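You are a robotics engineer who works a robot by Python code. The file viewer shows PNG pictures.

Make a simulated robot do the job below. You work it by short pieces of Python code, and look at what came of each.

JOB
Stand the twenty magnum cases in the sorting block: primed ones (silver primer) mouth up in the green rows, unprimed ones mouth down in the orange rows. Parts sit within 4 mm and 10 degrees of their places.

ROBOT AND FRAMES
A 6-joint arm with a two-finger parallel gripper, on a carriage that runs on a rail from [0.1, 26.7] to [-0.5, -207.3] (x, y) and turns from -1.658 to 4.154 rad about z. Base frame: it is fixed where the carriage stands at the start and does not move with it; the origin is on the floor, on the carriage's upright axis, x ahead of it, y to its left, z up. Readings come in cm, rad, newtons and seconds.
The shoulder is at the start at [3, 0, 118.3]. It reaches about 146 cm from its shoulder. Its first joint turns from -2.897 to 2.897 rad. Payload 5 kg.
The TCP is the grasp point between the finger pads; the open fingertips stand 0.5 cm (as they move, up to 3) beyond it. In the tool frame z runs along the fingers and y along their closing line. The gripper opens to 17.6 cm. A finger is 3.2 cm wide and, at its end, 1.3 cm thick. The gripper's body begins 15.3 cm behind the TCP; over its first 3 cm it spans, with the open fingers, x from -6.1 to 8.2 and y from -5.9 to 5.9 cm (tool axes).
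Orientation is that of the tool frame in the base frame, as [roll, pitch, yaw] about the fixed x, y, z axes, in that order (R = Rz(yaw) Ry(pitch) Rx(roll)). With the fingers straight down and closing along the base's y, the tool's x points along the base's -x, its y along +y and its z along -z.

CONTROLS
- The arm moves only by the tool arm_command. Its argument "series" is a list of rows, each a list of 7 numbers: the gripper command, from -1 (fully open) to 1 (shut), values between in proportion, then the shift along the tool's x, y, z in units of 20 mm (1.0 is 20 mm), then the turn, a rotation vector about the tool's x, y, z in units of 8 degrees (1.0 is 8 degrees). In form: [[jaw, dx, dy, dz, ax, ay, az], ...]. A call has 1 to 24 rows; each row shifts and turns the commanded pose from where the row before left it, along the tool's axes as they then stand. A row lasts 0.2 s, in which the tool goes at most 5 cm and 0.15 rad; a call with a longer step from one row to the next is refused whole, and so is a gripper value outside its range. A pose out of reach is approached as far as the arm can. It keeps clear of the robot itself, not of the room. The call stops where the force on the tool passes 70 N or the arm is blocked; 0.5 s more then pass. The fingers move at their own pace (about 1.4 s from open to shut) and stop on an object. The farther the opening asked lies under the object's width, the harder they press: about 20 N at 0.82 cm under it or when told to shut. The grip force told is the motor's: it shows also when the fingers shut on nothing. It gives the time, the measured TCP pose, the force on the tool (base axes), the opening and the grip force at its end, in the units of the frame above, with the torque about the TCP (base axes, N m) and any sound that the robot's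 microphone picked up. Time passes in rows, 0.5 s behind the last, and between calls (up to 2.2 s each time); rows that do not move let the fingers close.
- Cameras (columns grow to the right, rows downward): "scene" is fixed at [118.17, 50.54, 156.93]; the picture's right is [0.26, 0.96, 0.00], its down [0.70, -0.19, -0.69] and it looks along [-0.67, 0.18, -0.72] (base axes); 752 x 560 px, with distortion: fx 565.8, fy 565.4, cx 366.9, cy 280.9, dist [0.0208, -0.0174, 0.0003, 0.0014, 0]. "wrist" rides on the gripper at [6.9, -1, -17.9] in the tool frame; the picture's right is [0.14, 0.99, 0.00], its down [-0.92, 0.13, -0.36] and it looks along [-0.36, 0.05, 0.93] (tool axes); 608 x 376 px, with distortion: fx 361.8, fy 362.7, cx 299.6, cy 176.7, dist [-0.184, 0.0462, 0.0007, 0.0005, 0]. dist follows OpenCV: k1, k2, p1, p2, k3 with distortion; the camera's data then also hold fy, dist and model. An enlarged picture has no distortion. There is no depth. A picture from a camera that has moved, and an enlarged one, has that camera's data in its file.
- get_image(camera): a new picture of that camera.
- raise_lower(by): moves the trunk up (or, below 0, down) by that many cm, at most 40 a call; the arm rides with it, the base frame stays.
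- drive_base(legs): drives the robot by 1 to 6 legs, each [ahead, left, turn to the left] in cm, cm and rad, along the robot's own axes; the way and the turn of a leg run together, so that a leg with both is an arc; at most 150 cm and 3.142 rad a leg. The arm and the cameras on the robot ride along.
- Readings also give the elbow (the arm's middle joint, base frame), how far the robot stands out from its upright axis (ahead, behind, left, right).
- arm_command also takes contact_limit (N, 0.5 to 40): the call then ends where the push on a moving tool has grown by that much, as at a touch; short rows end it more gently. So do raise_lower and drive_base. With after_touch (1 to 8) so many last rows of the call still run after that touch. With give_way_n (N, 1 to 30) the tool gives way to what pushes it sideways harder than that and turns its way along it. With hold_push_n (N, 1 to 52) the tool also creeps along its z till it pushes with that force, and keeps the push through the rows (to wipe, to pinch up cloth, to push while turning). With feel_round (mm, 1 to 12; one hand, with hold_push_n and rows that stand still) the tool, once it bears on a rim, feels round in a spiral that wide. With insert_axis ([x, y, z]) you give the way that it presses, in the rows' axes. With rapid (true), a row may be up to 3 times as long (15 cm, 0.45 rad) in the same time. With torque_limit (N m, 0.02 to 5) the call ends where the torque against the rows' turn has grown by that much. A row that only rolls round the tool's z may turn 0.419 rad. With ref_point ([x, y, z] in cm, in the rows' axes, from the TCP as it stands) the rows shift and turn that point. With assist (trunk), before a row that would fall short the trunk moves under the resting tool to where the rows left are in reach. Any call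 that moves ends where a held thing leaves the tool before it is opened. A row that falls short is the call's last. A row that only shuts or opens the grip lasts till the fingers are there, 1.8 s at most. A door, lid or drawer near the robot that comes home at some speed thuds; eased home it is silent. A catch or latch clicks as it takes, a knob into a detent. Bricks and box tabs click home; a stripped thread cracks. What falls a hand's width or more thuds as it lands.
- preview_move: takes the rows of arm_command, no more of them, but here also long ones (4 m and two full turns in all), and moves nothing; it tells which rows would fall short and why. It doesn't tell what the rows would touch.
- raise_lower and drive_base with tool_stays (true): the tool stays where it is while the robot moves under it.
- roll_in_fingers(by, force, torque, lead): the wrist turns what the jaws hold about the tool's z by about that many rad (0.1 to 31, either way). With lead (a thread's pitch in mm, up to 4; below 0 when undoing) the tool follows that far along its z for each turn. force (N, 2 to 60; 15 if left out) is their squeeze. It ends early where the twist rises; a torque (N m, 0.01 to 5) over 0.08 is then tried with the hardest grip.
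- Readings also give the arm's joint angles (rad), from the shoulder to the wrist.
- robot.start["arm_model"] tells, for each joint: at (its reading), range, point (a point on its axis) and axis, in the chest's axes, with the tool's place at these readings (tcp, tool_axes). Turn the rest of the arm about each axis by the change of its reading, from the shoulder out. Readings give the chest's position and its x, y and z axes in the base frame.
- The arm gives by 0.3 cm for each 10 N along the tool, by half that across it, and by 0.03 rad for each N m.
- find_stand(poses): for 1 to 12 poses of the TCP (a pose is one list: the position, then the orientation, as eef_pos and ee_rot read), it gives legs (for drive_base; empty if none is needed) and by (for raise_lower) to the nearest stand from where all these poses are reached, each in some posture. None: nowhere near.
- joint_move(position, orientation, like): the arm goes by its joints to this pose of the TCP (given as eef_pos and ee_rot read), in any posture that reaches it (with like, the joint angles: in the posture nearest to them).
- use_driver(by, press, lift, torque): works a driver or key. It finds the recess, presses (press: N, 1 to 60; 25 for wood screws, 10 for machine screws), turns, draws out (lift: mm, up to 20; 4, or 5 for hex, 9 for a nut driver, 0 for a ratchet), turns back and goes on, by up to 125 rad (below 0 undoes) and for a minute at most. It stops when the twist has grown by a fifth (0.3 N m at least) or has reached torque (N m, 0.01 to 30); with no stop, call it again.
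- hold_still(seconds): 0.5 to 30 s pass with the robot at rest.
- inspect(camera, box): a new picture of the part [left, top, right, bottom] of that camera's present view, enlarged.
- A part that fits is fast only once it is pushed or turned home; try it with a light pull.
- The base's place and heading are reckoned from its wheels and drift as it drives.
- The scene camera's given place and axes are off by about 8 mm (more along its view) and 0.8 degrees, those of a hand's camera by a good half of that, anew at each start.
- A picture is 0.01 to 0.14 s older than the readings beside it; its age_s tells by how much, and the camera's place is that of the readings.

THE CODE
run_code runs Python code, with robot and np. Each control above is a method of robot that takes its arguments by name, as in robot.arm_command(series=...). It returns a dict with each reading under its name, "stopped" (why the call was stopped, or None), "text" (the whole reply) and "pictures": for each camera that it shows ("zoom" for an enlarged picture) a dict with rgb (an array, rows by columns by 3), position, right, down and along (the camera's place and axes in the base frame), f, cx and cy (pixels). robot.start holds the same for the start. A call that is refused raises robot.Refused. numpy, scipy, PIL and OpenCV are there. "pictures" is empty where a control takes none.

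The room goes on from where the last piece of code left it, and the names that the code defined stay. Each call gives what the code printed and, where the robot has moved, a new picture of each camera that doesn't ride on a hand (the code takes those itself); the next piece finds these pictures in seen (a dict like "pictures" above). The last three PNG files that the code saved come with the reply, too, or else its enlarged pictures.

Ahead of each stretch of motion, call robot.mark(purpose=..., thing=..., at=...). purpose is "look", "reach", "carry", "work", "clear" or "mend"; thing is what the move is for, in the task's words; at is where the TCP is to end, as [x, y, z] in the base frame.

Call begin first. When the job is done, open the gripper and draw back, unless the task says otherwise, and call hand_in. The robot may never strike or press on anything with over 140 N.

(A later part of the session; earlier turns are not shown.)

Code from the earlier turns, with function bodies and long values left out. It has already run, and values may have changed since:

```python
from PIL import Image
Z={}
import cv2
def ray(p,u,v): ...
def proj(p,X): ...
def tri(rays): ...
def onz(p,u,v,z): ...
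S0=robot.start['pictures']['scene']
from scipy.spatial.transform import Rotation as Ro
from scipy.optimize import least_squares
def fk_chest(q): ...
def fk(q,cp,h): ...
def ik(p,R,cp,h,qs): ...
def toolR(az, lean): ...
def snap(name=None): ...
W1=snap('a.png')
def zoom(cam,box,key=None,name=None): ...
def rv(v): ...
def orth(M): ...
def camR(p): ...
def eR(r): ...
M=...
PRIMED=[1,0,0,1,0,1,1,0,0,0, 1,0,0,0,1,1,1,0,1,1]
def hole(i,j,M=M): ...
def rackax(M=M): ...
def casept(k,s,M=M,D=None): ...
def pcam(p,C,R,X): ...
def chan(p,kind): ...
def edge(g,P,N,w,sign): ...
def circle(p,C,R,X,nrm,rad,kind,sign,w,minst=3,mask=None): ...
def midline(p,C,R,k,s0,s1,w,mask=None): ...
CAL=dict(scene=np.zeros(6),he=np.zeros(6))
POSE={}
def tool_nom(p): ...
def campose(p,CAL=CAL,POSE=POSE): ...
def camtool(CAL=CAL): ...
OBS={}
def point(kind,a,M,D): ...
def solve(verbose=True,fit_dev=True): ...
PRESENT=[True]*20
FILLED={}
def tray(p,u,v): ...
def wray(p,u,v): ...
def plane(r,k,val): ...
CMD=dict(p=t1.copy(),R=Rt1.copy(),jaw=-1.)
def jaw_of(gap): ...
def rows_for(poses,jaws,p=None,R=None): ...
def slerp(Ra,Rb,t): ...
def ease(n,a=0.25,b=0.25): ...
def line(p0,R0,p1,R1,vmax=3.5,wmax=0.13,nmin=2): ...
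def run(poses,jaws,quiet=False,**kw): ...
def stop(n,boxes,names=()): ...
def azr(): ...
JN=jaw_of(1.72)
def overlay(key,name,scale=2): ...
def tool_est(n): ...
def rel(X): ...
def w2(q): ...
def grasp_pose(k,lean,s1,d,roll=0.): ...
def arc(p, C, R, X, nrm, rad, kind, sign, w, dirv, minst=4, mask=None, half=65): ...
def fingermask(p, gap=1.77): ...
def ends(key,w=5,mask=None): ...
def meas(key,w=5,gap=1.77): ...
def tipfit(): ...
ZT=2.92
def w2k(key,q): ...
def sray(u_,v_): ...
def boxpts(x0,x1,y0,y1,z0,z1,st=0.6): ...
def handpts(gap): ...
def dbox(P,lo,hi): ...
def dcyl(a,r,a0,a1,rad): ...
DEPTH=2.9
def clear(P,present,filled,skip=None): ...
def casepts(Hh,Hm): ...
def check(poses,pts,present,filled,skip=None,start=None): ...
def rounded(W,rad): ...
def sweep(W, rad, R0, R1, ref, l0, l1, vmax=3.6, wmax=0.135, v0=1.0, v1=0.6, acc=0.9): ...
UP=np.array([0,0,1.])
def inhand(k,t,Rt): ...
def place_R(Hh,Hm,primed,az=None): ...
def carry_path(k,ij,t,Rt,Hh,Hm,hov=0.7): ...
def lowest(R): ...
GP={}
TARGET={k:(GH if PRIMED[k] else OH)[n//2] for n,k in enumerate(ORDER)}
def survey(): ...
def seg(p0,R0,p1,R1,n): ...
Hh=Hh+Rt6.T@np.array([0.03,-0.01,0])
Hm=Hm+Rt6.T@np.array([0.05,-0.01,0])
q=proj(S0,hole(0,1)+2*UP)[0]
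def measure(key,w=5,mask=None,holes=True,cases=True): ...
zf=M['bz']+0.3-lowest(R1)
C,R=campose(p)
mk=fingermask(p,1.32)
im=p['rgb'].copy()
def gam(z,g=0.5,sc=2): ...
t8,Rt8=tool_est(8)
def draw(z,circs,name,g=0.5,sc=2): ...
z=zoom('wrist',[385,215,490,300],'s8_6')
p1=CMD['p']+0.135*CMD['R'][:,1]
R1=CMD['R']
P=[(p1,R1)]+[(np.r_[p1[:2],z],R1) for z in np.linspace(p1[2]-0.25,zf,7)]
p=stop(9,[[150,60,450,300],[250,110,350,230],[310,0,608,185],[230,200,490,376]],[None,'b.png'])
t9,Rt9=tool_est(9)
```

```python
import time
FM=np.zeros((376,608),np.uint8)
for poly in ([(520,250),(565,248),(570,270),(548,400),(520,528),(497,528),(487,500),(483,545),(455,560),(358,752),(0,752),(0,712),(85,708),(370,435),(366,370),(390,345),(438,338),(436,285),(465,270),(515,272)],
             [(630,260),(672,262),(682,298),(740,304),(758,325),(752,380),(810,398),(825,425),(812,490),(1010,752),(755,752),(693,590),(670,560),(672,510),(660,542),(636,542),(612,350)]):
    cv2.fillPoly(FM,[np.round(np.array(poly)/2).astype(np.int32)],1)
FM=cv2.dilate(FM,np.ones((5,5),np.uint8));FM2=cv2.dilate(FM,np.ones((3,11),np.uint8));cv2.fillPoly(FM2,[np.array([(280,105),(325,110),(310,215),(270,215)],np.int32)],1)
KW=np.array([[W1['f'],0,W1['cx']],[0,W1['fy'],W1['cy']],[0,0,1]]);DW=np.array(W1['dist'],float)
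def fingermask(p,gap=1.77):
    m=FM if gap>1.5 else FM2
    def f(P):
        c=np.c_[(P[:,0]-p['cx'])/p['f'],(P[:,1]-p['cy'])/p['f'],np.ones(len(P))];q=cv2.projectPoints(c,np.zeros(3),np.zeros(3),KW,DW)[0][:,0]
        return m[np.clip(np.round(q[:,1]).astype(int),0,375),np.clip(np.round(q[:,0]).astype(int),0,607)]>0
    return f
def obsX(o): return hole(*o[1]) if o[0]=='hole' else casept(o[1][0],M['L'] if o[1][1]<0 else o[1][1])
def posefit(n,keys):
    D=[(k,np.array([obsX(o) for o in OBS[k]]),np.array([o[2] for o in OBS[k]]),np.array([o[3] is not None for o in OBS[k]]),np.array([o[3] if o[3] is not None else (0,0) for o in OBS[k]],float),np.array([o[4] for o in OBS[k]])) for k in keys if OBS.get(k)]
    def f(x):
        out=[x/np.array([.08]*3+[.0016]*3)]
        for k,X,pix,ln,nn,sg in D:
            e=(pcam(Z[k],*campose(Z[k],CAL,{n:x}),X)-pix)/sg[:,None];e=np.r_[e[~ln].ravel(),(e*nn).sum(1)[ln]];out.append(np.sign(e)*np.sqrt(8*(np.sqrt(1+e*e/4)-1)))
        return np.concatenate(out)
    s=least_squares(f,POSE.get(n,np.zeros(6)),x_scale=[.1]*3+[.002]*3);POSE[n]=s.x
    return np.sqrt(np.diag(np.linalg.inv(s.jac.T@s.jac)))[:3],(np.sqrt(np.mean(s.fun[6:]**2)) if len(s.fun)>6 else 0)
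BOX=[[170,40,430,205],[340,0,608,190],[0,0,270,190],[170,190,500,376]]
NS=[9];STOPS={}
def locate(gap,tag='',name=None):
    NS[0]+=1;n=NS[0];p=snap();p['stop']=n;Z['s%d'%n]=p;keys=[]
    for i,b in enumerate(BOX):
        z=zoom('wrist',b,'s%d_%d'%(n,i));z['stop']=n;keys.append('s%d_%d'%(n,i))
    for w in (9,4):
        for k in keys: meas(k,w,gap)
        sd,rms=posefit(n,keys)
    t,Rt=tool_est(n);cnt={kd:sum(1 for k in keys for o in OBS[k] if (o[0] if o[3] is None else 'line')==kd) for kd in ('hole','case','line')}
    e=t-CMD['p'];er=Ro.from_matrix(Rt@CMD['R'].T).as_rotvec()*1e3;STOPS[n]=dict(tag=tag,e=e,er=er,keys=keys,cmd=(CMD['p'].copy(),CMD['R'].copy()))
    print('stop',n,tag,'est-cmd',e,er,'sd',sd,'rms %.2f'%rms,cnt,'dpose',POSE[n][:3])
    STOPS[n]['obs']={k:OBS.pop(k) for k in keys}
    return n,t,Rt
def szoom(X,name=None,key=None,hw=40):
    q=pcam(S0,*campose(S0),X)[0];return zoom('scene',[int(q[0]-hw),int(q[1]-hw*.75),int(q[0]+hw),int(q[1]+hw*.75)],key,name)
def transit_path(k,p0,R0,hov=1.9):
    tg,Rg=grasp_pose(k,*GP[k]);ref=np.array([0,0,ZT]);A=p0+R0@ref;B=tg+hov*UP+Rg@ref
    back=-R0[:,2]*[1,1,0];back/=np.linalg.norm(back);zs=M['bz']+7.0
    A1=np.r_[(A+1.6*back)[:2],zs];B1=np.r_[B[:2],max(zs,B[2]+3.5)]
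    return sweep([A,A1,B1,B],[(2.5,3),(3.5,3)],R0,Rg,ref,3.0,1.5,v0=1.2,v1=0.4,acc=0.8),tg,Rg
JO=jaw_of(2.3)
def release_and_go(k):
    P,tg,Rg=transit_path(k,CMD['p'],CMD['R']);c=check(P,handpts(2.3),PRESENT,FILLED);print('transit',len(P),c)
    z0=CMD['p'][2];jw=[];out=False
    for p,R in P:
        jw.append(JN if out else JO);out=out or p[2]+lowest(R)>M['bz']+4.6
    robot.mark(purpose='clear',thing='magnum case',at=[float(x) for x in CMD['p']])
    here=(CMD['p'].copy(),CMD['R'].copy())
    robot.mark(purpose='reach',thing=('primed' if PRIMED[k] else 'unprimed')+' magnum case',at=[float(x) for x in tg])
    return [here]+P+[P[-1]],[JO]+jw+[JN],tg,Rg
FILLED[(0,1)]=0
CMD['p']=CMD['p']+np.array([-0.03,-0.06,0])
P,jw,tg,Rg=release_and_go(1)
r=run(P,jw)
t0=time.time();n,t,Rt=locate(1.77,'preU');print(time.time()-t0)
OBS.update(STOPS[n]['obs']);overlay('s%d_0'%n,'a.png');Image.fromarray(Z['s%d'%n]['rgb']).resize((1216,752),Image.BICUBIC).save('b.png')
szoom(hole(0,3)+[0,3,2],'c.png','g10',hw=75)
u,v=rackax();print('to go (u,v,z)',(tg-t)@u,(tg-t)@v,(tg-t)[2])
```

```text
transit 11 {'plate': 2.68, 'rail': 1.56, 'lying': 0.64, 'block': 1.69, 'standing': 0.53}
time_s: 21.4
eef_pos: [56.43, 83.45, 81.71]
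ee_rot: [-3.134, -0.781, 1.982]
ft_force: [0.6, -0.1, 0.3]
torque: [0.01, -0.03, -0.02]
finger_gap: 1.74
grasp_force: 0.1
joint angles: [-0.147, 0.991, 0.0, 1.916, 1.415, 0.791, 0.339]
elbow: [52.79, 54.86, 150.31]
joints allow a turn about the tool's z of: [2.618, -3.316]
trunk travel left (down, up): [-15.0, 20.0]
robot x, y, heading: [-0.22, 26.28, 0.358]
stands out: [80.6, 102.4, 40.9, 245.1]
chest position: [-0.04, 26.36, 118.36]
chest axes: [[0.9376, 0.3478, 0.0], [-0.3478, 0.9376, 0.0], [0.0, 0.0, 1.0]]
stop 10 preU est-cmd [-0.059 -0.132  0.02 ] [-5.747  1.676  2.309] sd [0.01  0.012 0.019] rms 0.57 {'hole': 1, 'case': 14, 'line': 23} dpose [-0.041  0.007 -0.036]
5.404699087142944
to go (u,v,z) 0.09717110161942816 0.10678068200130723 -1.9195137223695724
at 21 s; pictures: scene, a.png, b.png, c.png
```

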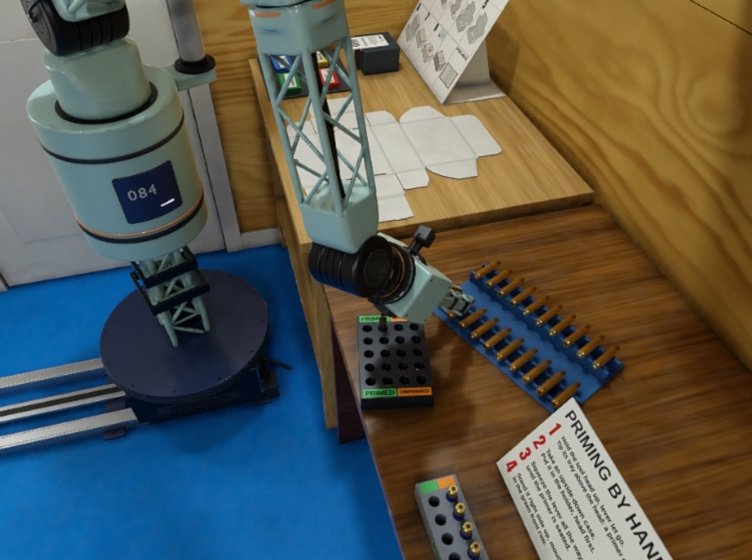

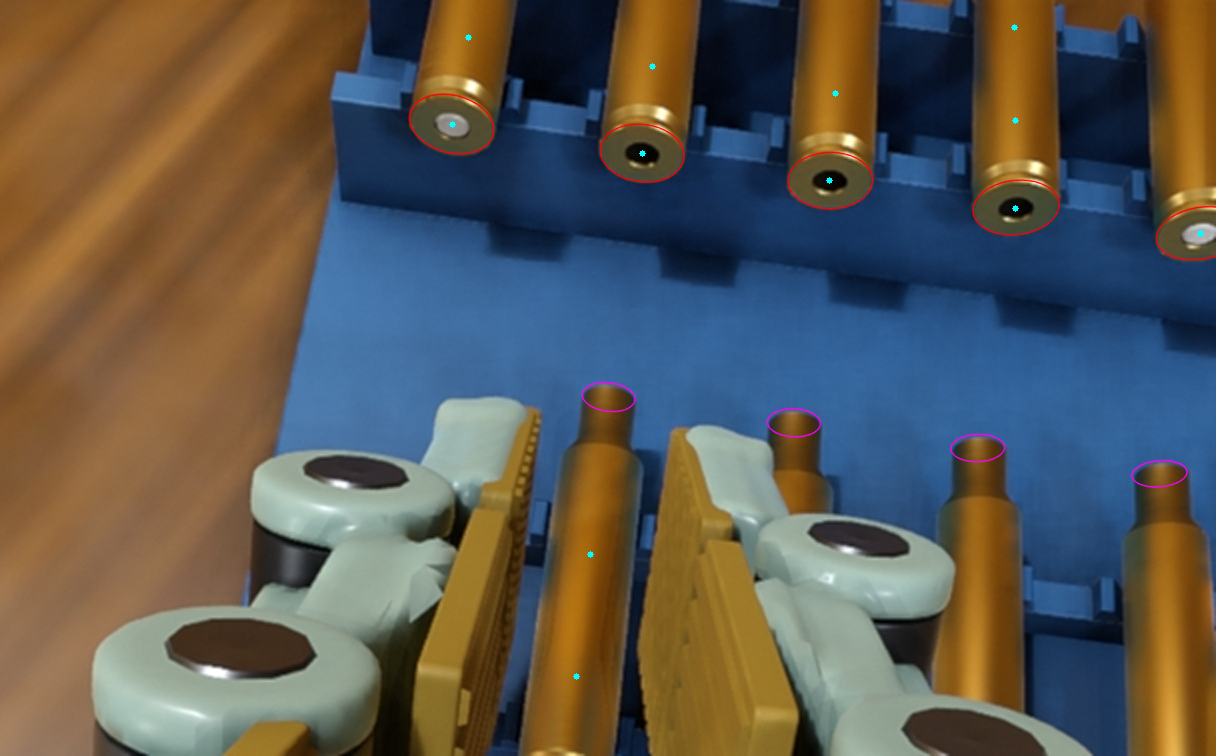

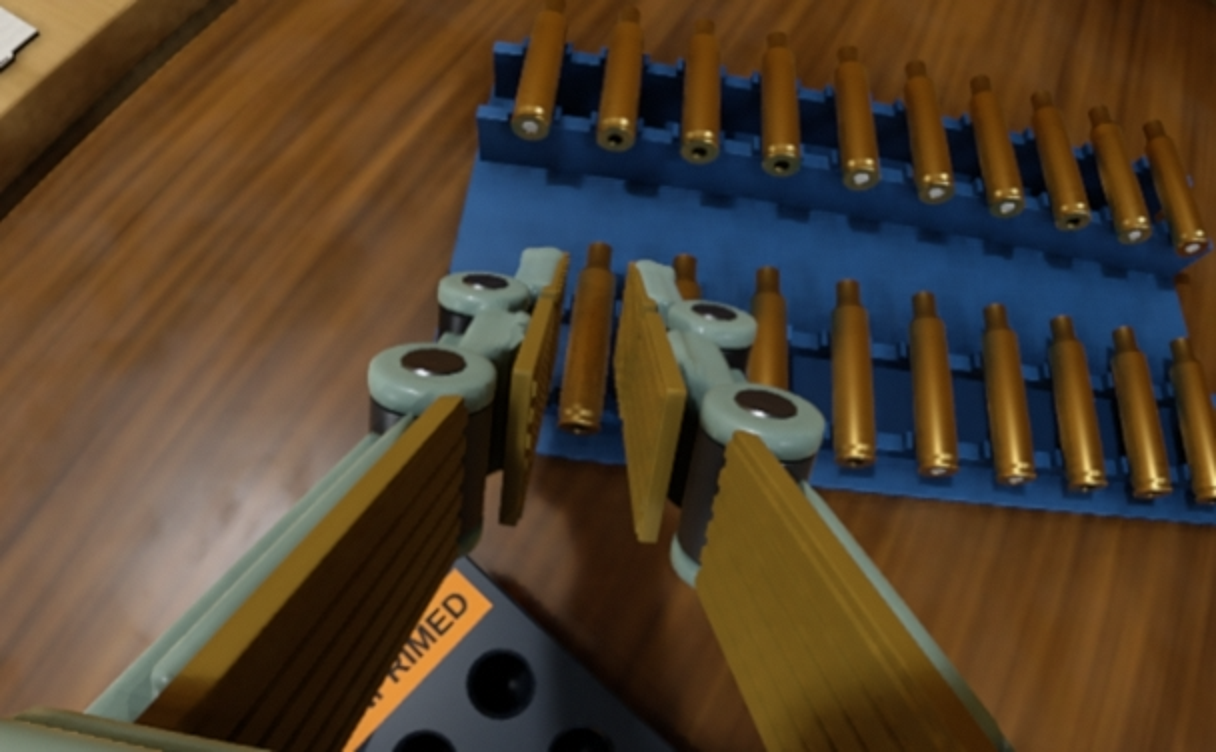

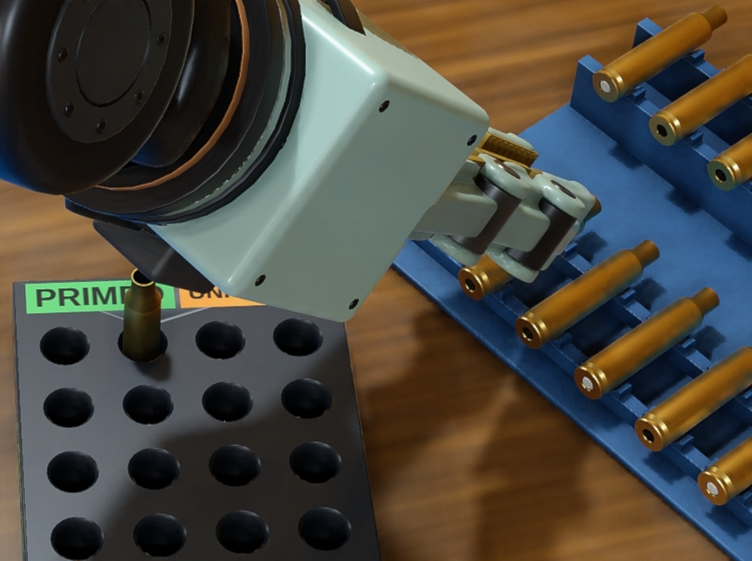

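```python
def uvz(d): u,v=rackax();return np.array([d@u,d@v,d[2]])
def descend(k,t,Rt,gain=0.85):
    tg,Rg=grasp_pose(k,*GP[k]);c=CMD['p'].copy();d=tg-t;e=t-c
    # take most of the seen error over into the bookkeeping
    CMD['p']=c+gain*e;h=(CMD['p']-tg)[2];R=CMD['R']
    P=[(tg+(h-0.3)*UP,R)]+[(tg+x*UP,R) for x in np.linspace(h-0.7,0,4)]
    r=run(P,JN,quiet=True,contact_limit=3);print('down: force',r['ft_force'],'gap',r['finger_gap'],r['grasp_force'])
    return r,tg,Rg
r,tg,Rg=descend(1,t,Rt)
n,t,Rt=locate(1.77,'downU');print('to go',uvz(tg-t))
OBS.update(STOPS[n]['obs']);zoom('wrist',[250,110,350,230],None,'a.png');szoom(casept(1,2),'c.png');
```

```text
down: force [0.3, 0.0, -0.1] gap 1.74 0.1
stop 11 downU est-cmd [-0.045  0.062 -0.039] [-5.727  2.511  2.227] sd [0.008 0.01  0.016] rms 0.40 {'hole': 1, 'case': 13, 'line': 19} dpose [-0.065 -0.023  0.046]
to go [-0.075  0.017  0.039]
at 23 s; pictures: scene, a.png, c.png
```

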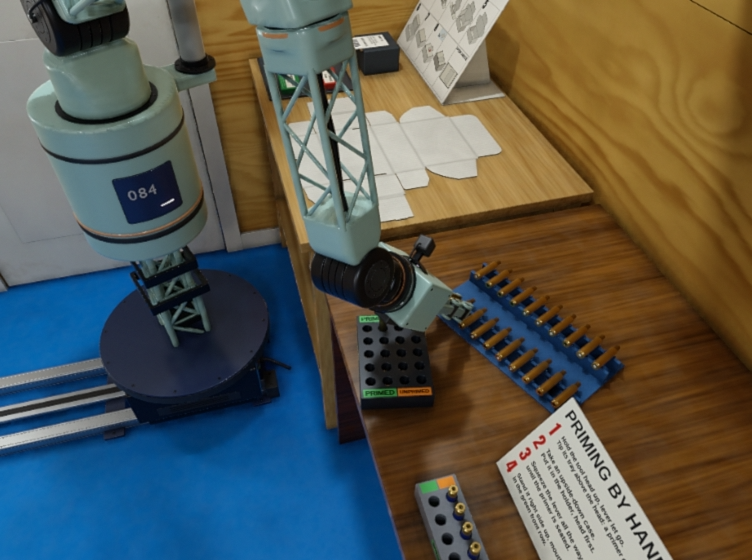

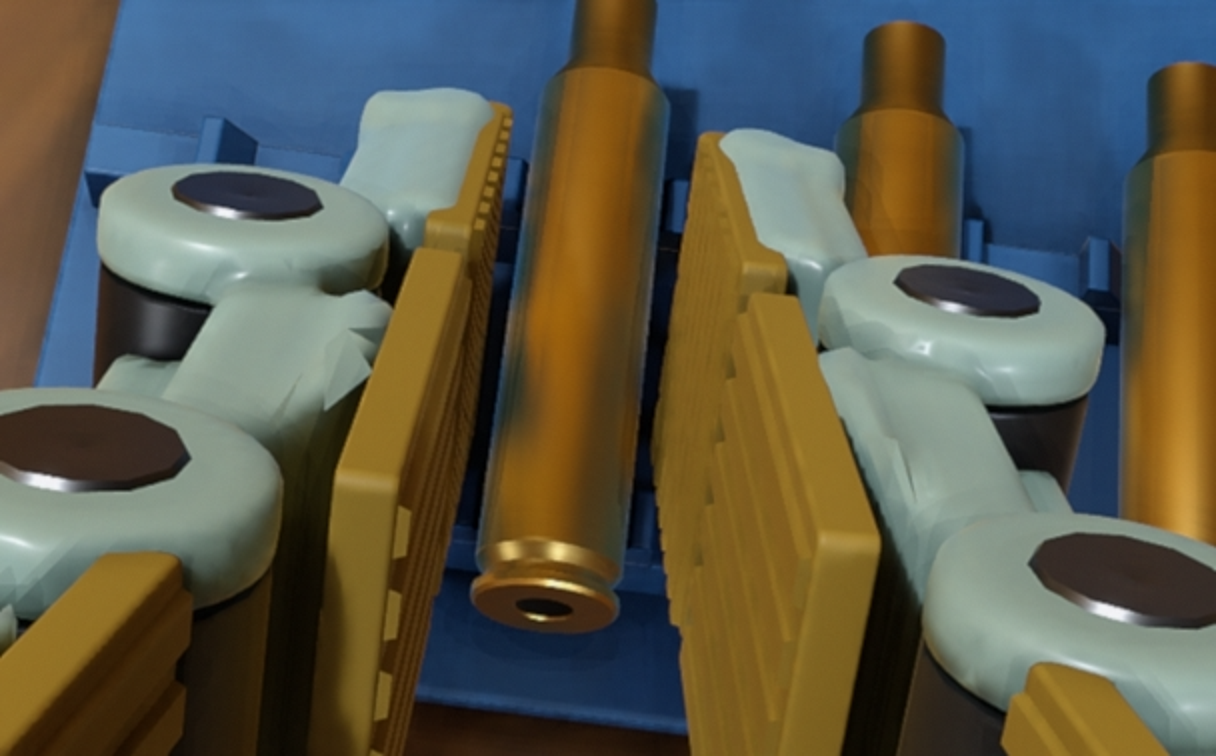

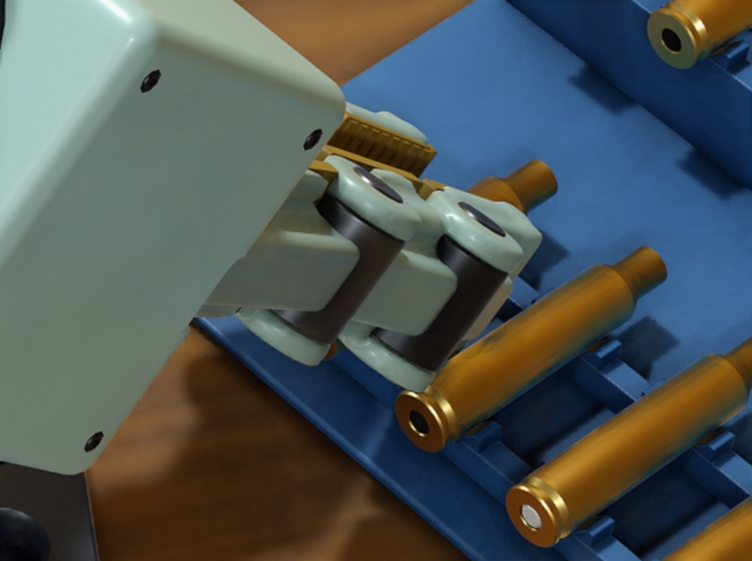

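```python
HELD={}
def grip(k):
    r=run([(CMD['p'],CMD['R'])],1.,quiet=True);print('shut: gap',r['finger_gap'],'grip',r['grasp_force'],'force',r['ft_force'])
    PRESENT[k]=False
    assert 1.15<r['finger_gap']<1.42 and r['grasp_force']>15
    n,t,Rt=locate(1.32,'shut');Hh,Hm=inhand(k,t,Rt);print('in hand',Hh,Hm);Hh[1]=Hm[1]=0
    HELD.update(k=k,Hh=Hh,Hm=Hm,Hh0=Hh.copy(),Hm0=Hm.copy());return t,Rt
def carry(k,hov=0.45):
    Hh,Hm=HELD['Hh'],HELD['Hm'];pr=PRIMED[k];E=Hh if pr else Hm;R1=place_R(Hh,Hm,pr);E0=CMD['p']+CMD['R']@E;E1=hole(*TARGET[k])+hov*UP;zs=M['bz']+6.0
    P=sweep([E0,[*E0[:2],zs+.5],[*E1[:2],zs],E1],[(4.5,5),(3,3)],CMD['R'],R1,E,1.8,2.0,v1=0.35,acc=0.8)
    c1=check(P,handpts(1.3),PRESENT,FILLED);c2=check(P,casepts(Hh,Hm),PRESENT,FILLED);print('carry',len(P),c1,c2)
    assert min(c1.values())>0.3 and min(c2.values())>0.3
    pf=P[-1][0].copy();pf[2]=M['bz']+0.3-lowest(R1)
    robot.mark(purpose='carry',thing=('primed' if pr else 'unprimed')+' magnum case',at=[float(x) for x in pf])
    r=run(P+[P[-1]],1.,quiet=True);print('carried: gap',r['finger_gap'],'force',r['ft_force'],r['joint angles']);return r
t,Rt=grip(1);Z['h1']=zoom('wrist',[235,70,365,230],None,'a.png');Z['h1']['stop']=NS[0]
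r=carry(1)
n,t,Rt=locate(1.32,'hovU');Hh,Hm=HELD['Hh'],HELD['Hm'];X=hole(*TARGET[1])
print('head-hole',t+Rt@Hh-X,'mouth-hole',t+Rt@Hm-X)
z=zoom('wrist',[235,70,365,230],'h2');z['stop']=n;a=Rt@(Hm-Hh)/6.61
draw(z,[(X,UP,.9,(0,255,0)),(t+Rt@Hh,a,.665,(255,0,0)),(t+Rt@Hm,a,.41,(255,0,255))],'b.png',0.7)
z=szoom(X+3*UP,None,'g13');draw(z,[(X,UP,.9,(0,255,0)),(t+Rt@Hh,a,.665,(255,0,0)),(t+Rt@Hm,a,.41,(255,0,255))],'c.png',0.7,1)
```

```text
shut: gap 1.33 grip 19.6 force [0.3, 0.3, 0.0]
stop 12 shut est-cmd [-0.041  0.054 -0.04 ] [-5.672  2.387  2.008] sd [0.008 0.01  0.016] rms 0.37 {'hole': 1, 'case': 13, 'line': 19} dpose [-0.061 -0.029  0.045]
in hand [-2.505  0.024  0.946] [2.19  0.037 5.602]
carry 17 {'table': 2.75, 'plate': 2.19, 'rail': 1.13, 'lying': 0.59, 'block': 2.76} {'table': 2.84, 'plate': 2.28, 'rail': 1.02, 'lying': 2.0, 'block': 0.46}
carried: gap 1.33 force [-0.4, 0.1, -0.8] [-0.538, 1.028, 0.0, 1.646, -0.915, 1.019, 2.608]
stop 13 hovU est-cmd [-0.059  0.178 -0.134] [-6.423  2.145  3.459] sd [0.01  0.017 0.016] rms 0.43 {'hole': 21, 'case': 0, 'line': 0} dpose [-0.126 -0.072  0.034]
head-hole [-0.049  0.189  6.939] mouth-hole [-0.064  0.147  0.326]
at 27 s; pictures: scene, a.png, b.png, c.png
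```

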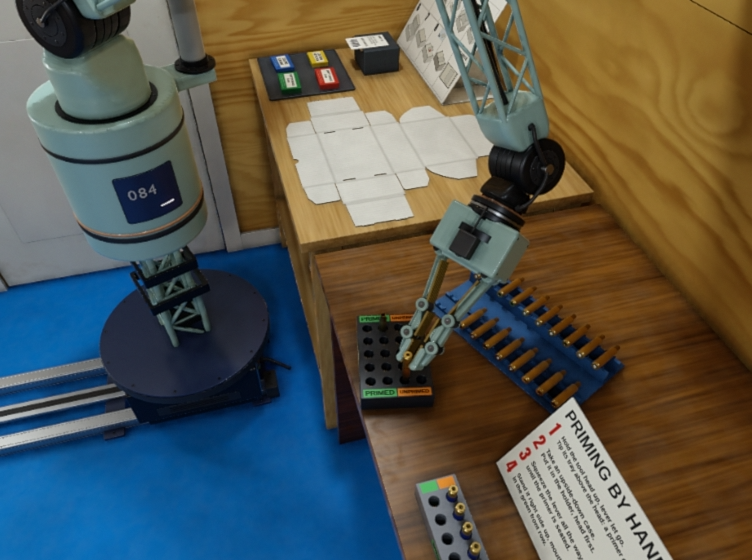

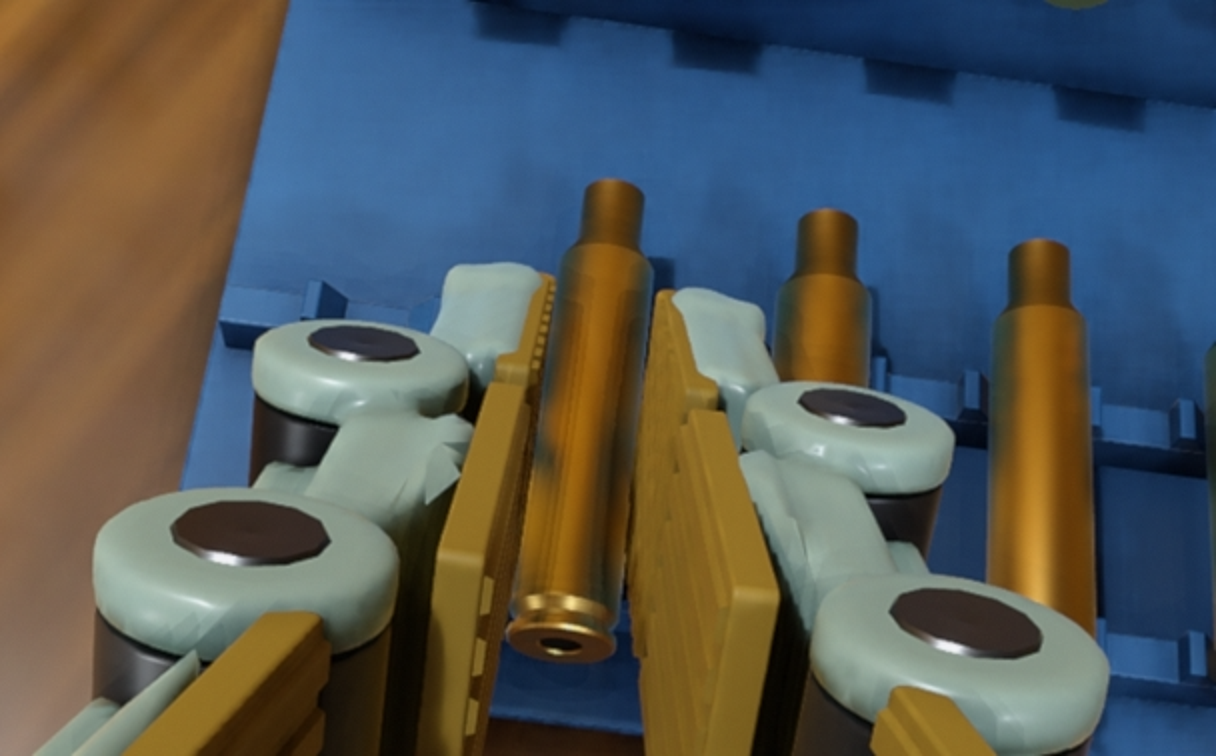

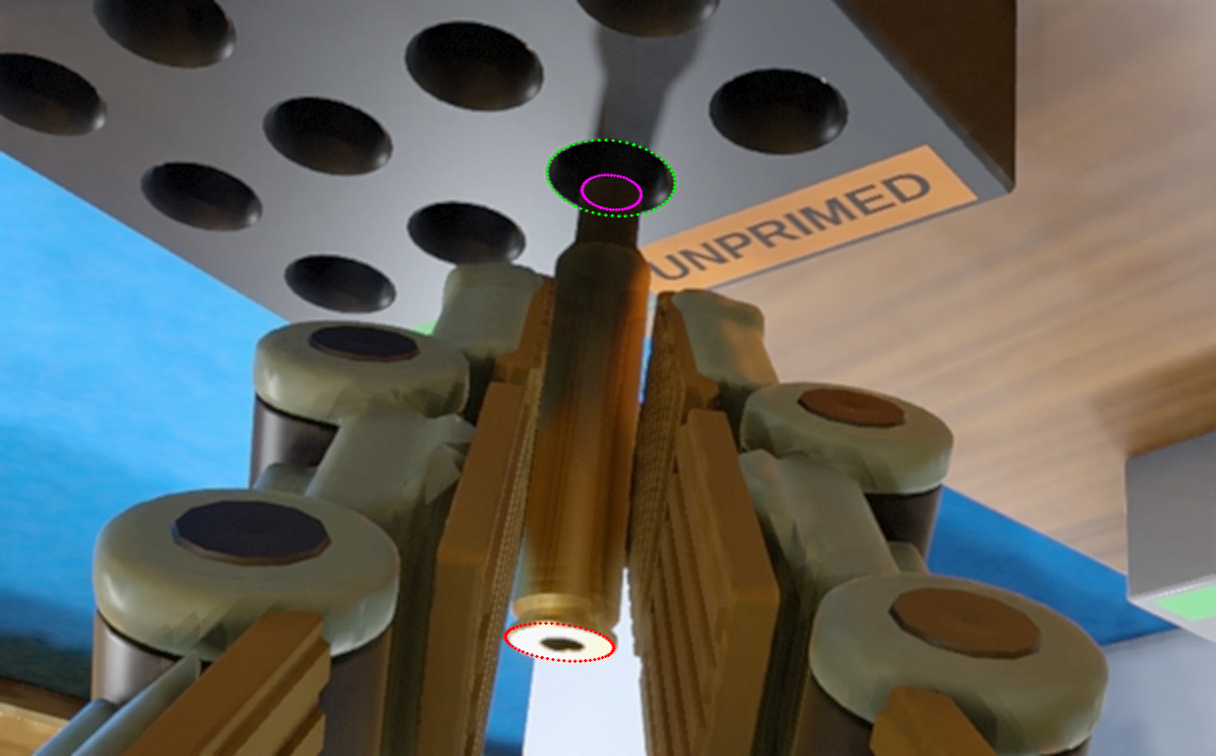

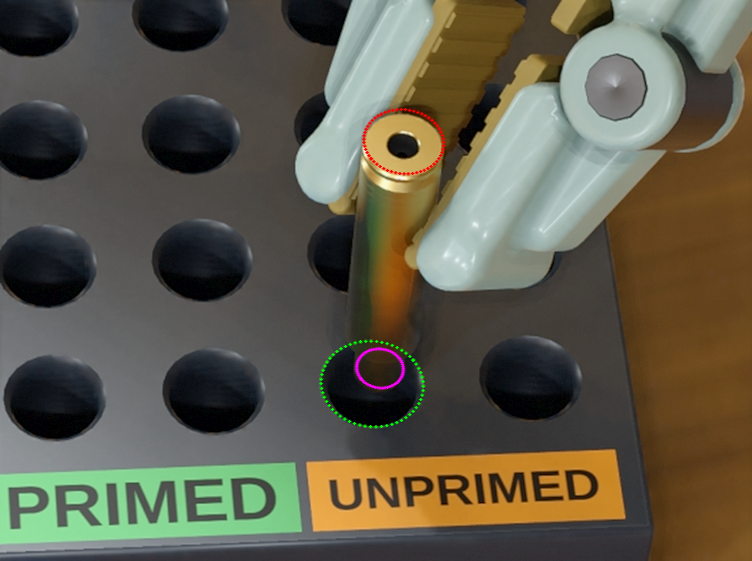

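```python
def offsets(t,Rt,show=None):
    # where the held case stands over its hole; the scene camera's view of its top end refines the hand camera's
    k=HELD['k'];X=hole(*TARGET[k]);Hh,Hm=HELD['Hh'],HELD['Hm'];pr=PRIMED[k];top=t+Rt@(Hm if pr else Hh);bot=t+Rt@(Hh if pr else Hm)
    zw=zoom('wrist',[235,70,365,230]);zw['stop']=NS[0];zs=szoom(X+2.5*UP);C,R=campose(zs);Cw,Rw=campose(zw)
    o=circle(zs,C,R,top,UP,.37 if pr else .25,'lum',1,7);d=np.zeros(3);dl=0.;lat=Rt[:,1]
    ow=circle(zw,Cw,Rw,top,UP,.37,'lum',1,6) if pr else circle(zw,Cw,Rw,top,UP,.665,'lum',-1,5)
    if o is not None: ds=plane(wray(zs,*o[0]),2,top[2])-top
    else: ds=None
    if ow is not None: oo,dd=wray(zw,*ow[0]);dw=oo+dd*((top-oo)@dd)-top
    else: dw=None
    db=None
    if pr:
        q=pcam(zw,Cw,Rw,np.array([bot,bot-UP]));dv=(q[1]-q[0])/np.linalg.norm(q[1]-q[0])
        ob=arc(zw,Cw,Rw,bot,UP,.665,'rb',-1,6,dv,half=80)
        if ob is not None: oo,dd=wray(zw,*ob);db=oo+dd*((bot-oo)@dd)-bot
    print('  top-hole',top-X,'low-hole',bot-X,'| scene',ds,'wrist top',dw,'wrist low',db)
    if show:
        cs=[(X,UP,.9,(0,255,0)),(t+Rt@Hh,UP,.665,(255,0,0)),(t+Rt@Hm,UP,.41,(255,0,255))];draw(zw,cs,show[0],0.6);draw(zs,cs,show[1],0.7,1)
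    return top-X,bot-X,ds,dw,db
def insert(off,gain=0.85,limit=4,zerr=0.):
    R=CMD['R'];CMD['p']=CMD['p']+np.array([0,0,zerr*gain]);p1=CMD['p']-gain*np.r_[off[:2],0];zf=M['bz']+0.3-lowest(R)
    n=max(2,int(np.ceil((p1[2]-0.1-zf)/0.45)))
    P=[(p1-0.08*UP,R)]+[(np.r_[p1[:2],z],R) for z in np.linspace(p1[2]-0.08,zf,n+1)[1:]]
    r=run(P,1.,quiet=True,contact_limit=limit);print('insert: force',r['ft_force'],'gap',r['finger_gap'],'z',r['eef_pos'][2],'of %.2f'%zf);return r
top,bot,ds,dw,db=offsets(t,Rt)
off=bot+(top-bot)*0.2+0.5*ds;print(off)
r=insert(off,zerr=STOPS[n]['e'][2])
n,t,Rt=locate(1.32,'inU');offsets(t,Rt,('b.png','c.png'));
```

```text
top-hole [-0.049  0.189  6.939] low-hole [-0.064  0.147  0.326] | scene [ 0.087 -0.044  0.   ] wrist top None wrist low None
[-0.017  0.133  1.649]
insert: force [0.0, -0.1, -1.0] gap 1.33 z 82.35 of 82.46
stop 14 inU est-cmd [-0.117  0.174  0.015] [-4.961  2.6    2.921] sd [0.008 0.02  0.018] rms 0.46 {'hole': 18, 'case': 0, 'line': 0} dpose [-0.151  0.095 -0.131]
  top-hole [-0.094  0.07   4.627] low-hole [-0.111  0.037 -1.986] | scene [ 0.097 -0.047  0.   ] wrist top [-0.001 -0.008  0.018] wrist low None
at 29 s; pictures: scene, b.png, c.png
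```

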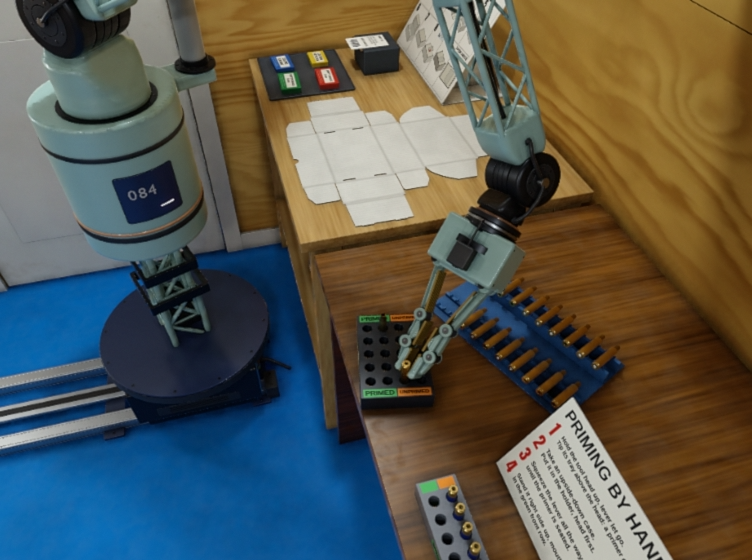

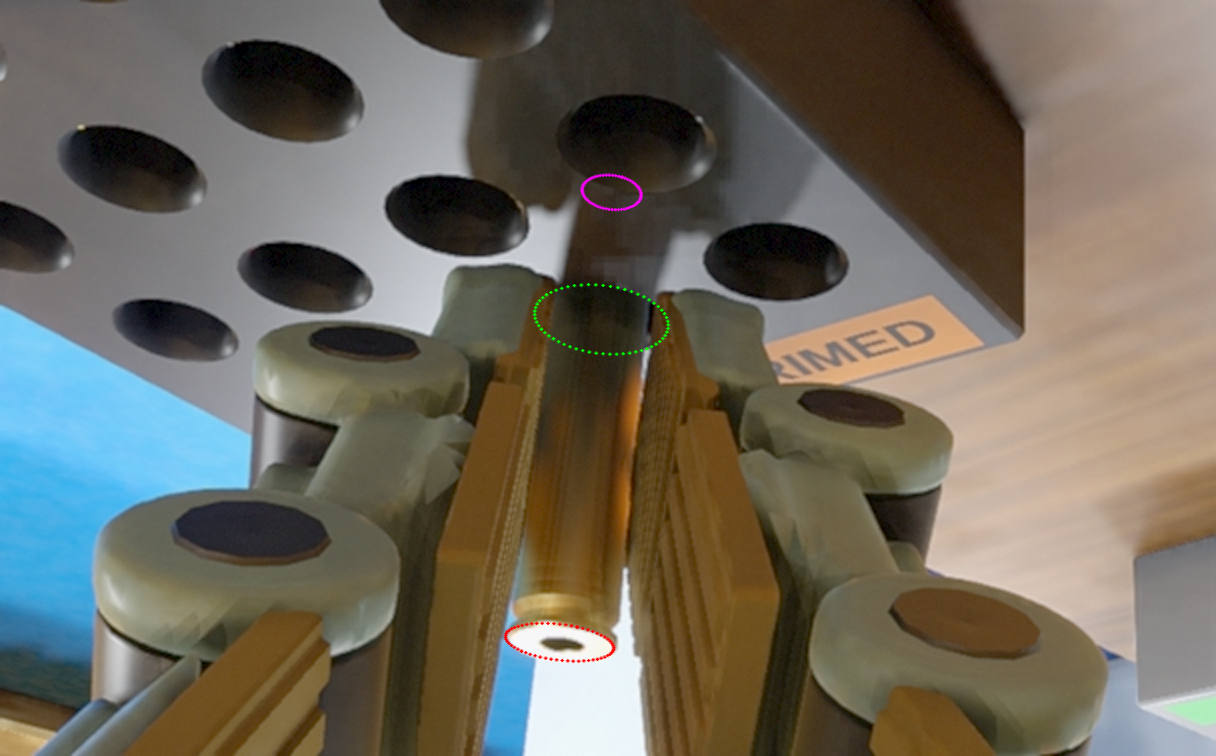

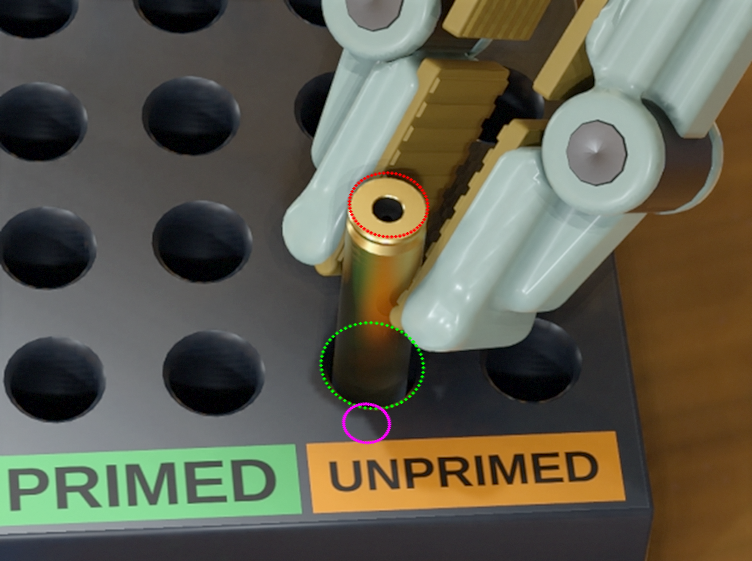

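```python
OFF=np.array([-0.05,-0.112,-0.097]);ERR=dict(preU=[np.array([-0.059,-0.132,0.02])],downU=[np.array([-0.095,-0.05,-0.02])],hovU=[np.array([-0.109,0.066,-0.117])],inU=[np.array([-0.167,0.062,-0.082])])
CMD['R']=rv(np.array([-5.3,2.2,2.3])*1e-3)@CMD['R']
def setoff(new):
    global OFF
    CMD['p']=CMD['p']+(new-OFF);OFF=np.array(new,float)
def look(gap,tag):
    n,t,Rt=locate(gap,tag);E=STOPS[n]['e']+OFF;ERR.setdefault(tag,[]).append(E);STOPS[n]['E']=E;print('   error in chain',E);return n,t,Rt
def guess(tag,default):
    L=ERR.get(tag);return np.mean(L[-3:],0) if L else np.array(default,float)
def leave(k,knext):
    FILLED[TARGET[k]]=k;setoff(guess('preP' if PRIMED[knext] else 'preU',OFF))
    P,tg,Rg=transit_path(knext,CMD['p'],CMD['R']);c=check(P,handpts(2.3),PRESENT,FILLED);print('transit',len(P),c);assert min(c.values())>0.25
    jw=[];out=False
    for p,R in P:
        jw.append(JN if out else JO);out=out or p[2]+lowest(R)>M['bz']+4.6
    robot.mark(purpose='clear',thing=('primed' if PRIMED[k] else 'unprimed')+' magnum case',at=[float(x) for x in CMD['p']])
    r=run([(CMD['p'].copy(),CMD['R'].copy())],JO,quiet=True);assert r['finger_gap']>2.0
    robot.mark(purpose='reach',thing=('primed' if PRIMED[knext] else 'unprimed')+' magnum case',at=[float(x) for x in tg])
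    r=run(P+[P[-1]],jw+[JN],quiet=True);print('arrived: gap',r['finger_gap'],'force',r['ft_force'],r['joint angles']);return r
setoff(np.array([-0.13,0.03,-0.06]))
r=leave(1,10)
n,t,Rt=look(1.75,'preP');tg,Rg=grasp_pose(10,*GP[10]);print('to go',uvz(tg-t))
OBS.update(STOPS[n]['obs']);overlay('s%d_0'%n,'a.png')
z=szoom(hole(2,1.5)+UP,'c.png','g15',hw=60)
C,R=campose(z)
def seat(z,ij):
    C,R=campose(z);pr=ij[1]<2;X=hole(*ij)+(6.61-DEPTH)*UP;o=circle(z,C,R,X,UP,.37 if pr else .25,'lum',1,8)
    if o is None: return None
    oo,d=wray(z,*o[0]);X2,e=tri([(oo,d),(X,UP)]);return plane((oo,d),2,X[2])-X,'if upright, depth %.2f, side %.2f'%(6.61-(X2[2]-M['bz']),2*e[0])
print(seat(z,(0,1)),seat(z,(4,2)))
```

```text
transit 14 {'rail': 1.76, 'lying': 0.66, 'block': 1.85, 'standing': 0.45}
arrived: gap 1.74 force [-0.1, 0.7, -0.8] [-0.787, 1.063, 0.0, 1.389, -0.433, 1.101, 2.58]
stop 15 preP est-cmd [-0.008 -0.017  0.13 ] [-6.031 -0.301 -0.246] sd [0.014 0.017 0.023] rms 0.79 {'hole': 0, 'case': 13, 'line': 11} dpose [-0.07   0.038  0.116]
   error in chain [-0.138  0.013  0.07 ]
to go [ 0.012  0.014 -2.03 ]
(array([ 0.046, -0.072,  0.   ]), 'if upright, depth 2.98, side 0.05') (array([-0.024, -0.018,  0.   ]), 'if upright, depth 2.88, side 0.03')
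at 33 s; pictures: scene, a.png, c.png
```

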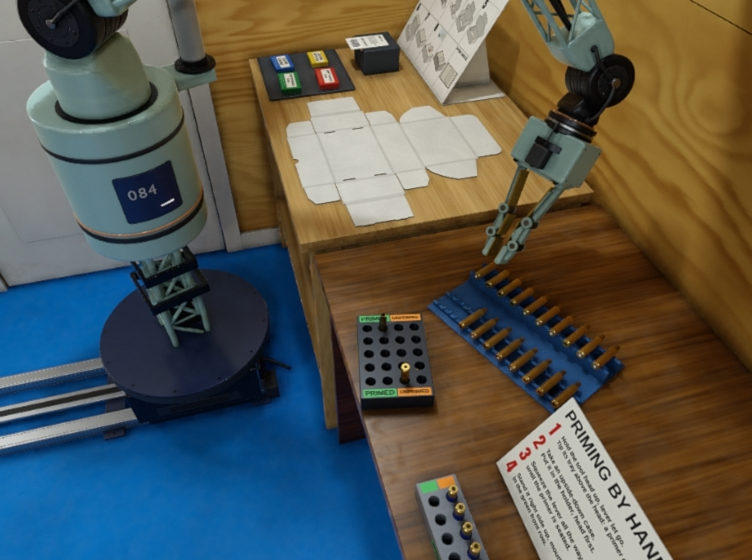

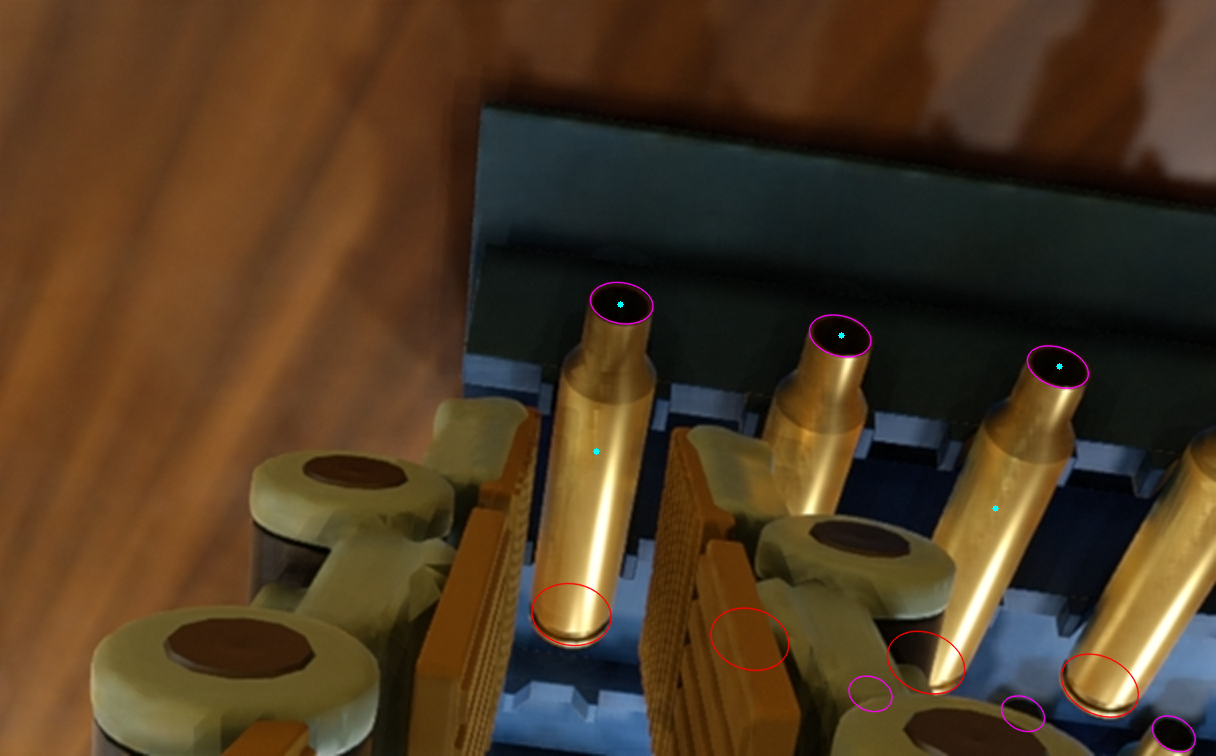

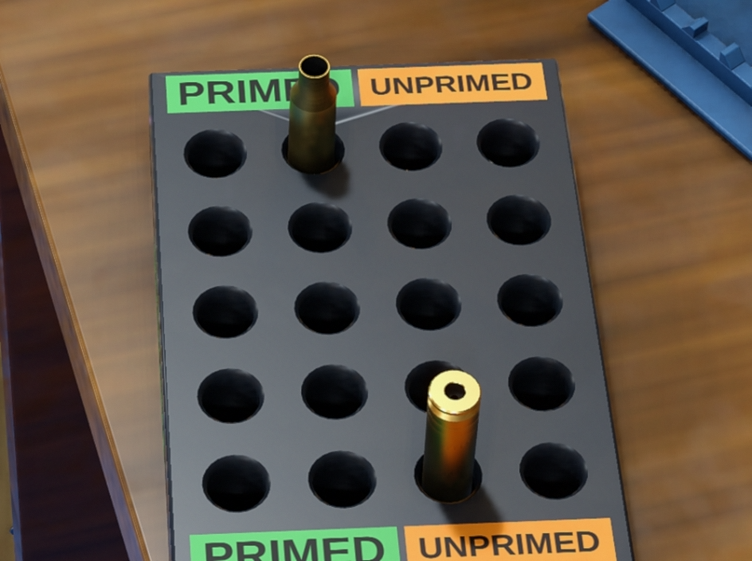

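```python
def descend(k,t,Rt,gain=0.85):
    tg,Rg=grasp_pose(k,*GP[k]);setoff(OFF+gain*(t-CMD['p']));h=(CMD['p']-tg)[2];R=CMD['R']
    P=[(tg+(h-0.3)*UP,R)]+[(tg+x*UP,R) for x in np.linspace(h-0.7,0,4)]
    r=run(P,JN,quiet=True,contact_limit=3);print('down: force',r['ft_force'],'gap',r['finger_gap'],r['grasp_force'])
    assert not r['stopped']
    n,t,Rt=look(1.75,'down'+'UP'[PRIMED[k]]);d=uvz(tg-t);lean=np.radians(abs(GP[k][0]))
    # how much deeper than planned the finger's edge lies at the lug
    deep=d[2]+d[0]*np.tan(lean) if PRIMED[k] else d[2]+d[0]/np.tan(lean)
    print('to go',d,'deeper at lug %.2f'%deep);return d,deep,r
def grip(k,d=None):
    if d is None: r=run([(CMD['p'],CMD['R'])],1.,quiet=True)
    else:
        u,v=rackax();sh=d[0]*u+d[1]*v+d[2]*UP;p=CMD['p']+sh;r=run([(p,CMD['R'])]*3,[JN,JN,1.],quiet=True);setoff(OFF-sh)
    print('shut: gap',r['finger_gap'],'grip',r['grasp_force'],'force',r['ft_force'])
    assert 1.2<r['finger_gap']<1.42 and r['grasp_force']>15
    PRESENT[k]=False
    n,t,Rt=look(1.32,'shut');Hh,Hm=inhand(k,t,Rt);print('in hand',Hh,Hm);Hh[1]=Hm[1]=0
    HELD.update(k=k,Hh=Hh,Hm=Hm);return t,Rt
def pick(k,t,Rt):
    d,deep,r=descend(k,t,Rt)
    fix=abs(d[1])>0.1 or deep>0.11 or (PRIMED[k] and deep<-0.12) or r['grasp_force']>0.6
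    grip(k,0.7*d if fix else None)
    setoff(guess('hov'+'UP'[PRIMED[k]],OFF));carry(k)
    n,t,Rt=look(1.32,'hov'+'UP'[PRIMED[k]]);return n,t,Rt
n,t,Rt=pick(10,t,Rt)
top,bot,ds,dw,db=offsets(t,Rt,('b.png','c.png'))
```

```text
down: force [-0.3, -0.1, -0.5] gap 1.74 0.0
stop 16 downP est-cmd [-0.012 -0.008 -0.038] [-4.302 -1.276  1.757] sd [0.015 0.017 0.022] rms 0.64 {'hole': 0, 'case': 12, 'line': 2} dpose [-0.024  0.012  0.101]
   error in chain [-0.148  0.008  0.013]
to go [0.002 0.014 0.038] deeper at lug 0.04
shut: gap 1.32 grip 19.4 force [-0.2, -0.4, -0.3]
stop 17 shut est-cmd [-0.017 -0.001  0.023] [-3.035 -0.287  1.298] sd [0.019 0.018 0.025] rms 0.83 {'hole': 0, 'case': 11, 'line': 3} dpose [-0.029  0.018  0.135]
   error in chain [-0.154  0.015  0.074]
in hand [-3.772  0.012  5.213] [1.945 0.019 1.891]
carry 17 {'rail': 1.32, 'lying': 0.6, 'standing': 2.0} {'rail': 0.92, 'lying': 1.94, 'block': 0.45, 'standing': 1.48}
time_s: 36.4
eef_pos: [47.49, 93.59, 86.75]
ee_rot: [-3.12, 0.41, 2.021]
ft_force: [-0.5, -0.1, -0.1]
torque: [0.02, -0.12, 0.04]
finger_gap: 1.32
grasp_force: 19.7
joint angles: [-0.747, 0.962, 0.0, 1.527, -0.375, 0.965, 2.492]
elbow: [27.97, 77.33, 151.68]
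joints allow a turn about the tool's z of: [0.524, -5.411]
the forearm leant on something, up to 121 N
trunk travel left (down, up): [-14.9, 20.1]
robot x, y, heading: [-0.22, 26.27, 0.358]
stands out: [74.2, 102.7, 66.9, 245.0]
chest position: [-0.03, 26.24, 118.3]
chest axes: [[0.937, 0.3492, 0.0009], [-0.3492, 0.937, -0.0001], [-0.0008, -0.0002, 1.0]]
hardest press of base, trunk or arm so far: 56 N
stops so far: 1
stopped in row 5: the arm was blocked (forearm on something outside); the commanded pose is now the measured one
carried: gap 1.32 force [-0.5, -0.1, -0.1] [-0.747, 0.962, 0.0, 1.527, -0.375, 0.965, 2.492]
stop 18 hovP est-cmd [-14.366  26.809   1.532] [-1280.894  -690.279   -89.343] sd [0.013 0.014 0.027] rms 1.03 {'hole': 1, 'case': 14, 'line': 17} dpose [-0.175 -0.025  0.026]
   error in chain [-14.503  26.825   1.583]
  top-hole [-13.445  25.519   5.354] low-hole [-10.65   19.576   4.587] | scene None wrist top [ 0.057 -0.013  0.028] wrist low None
at 36 s; hardest press of base, trunk or arm so far: 56 N; pictures: scene, b.png, c.png
```

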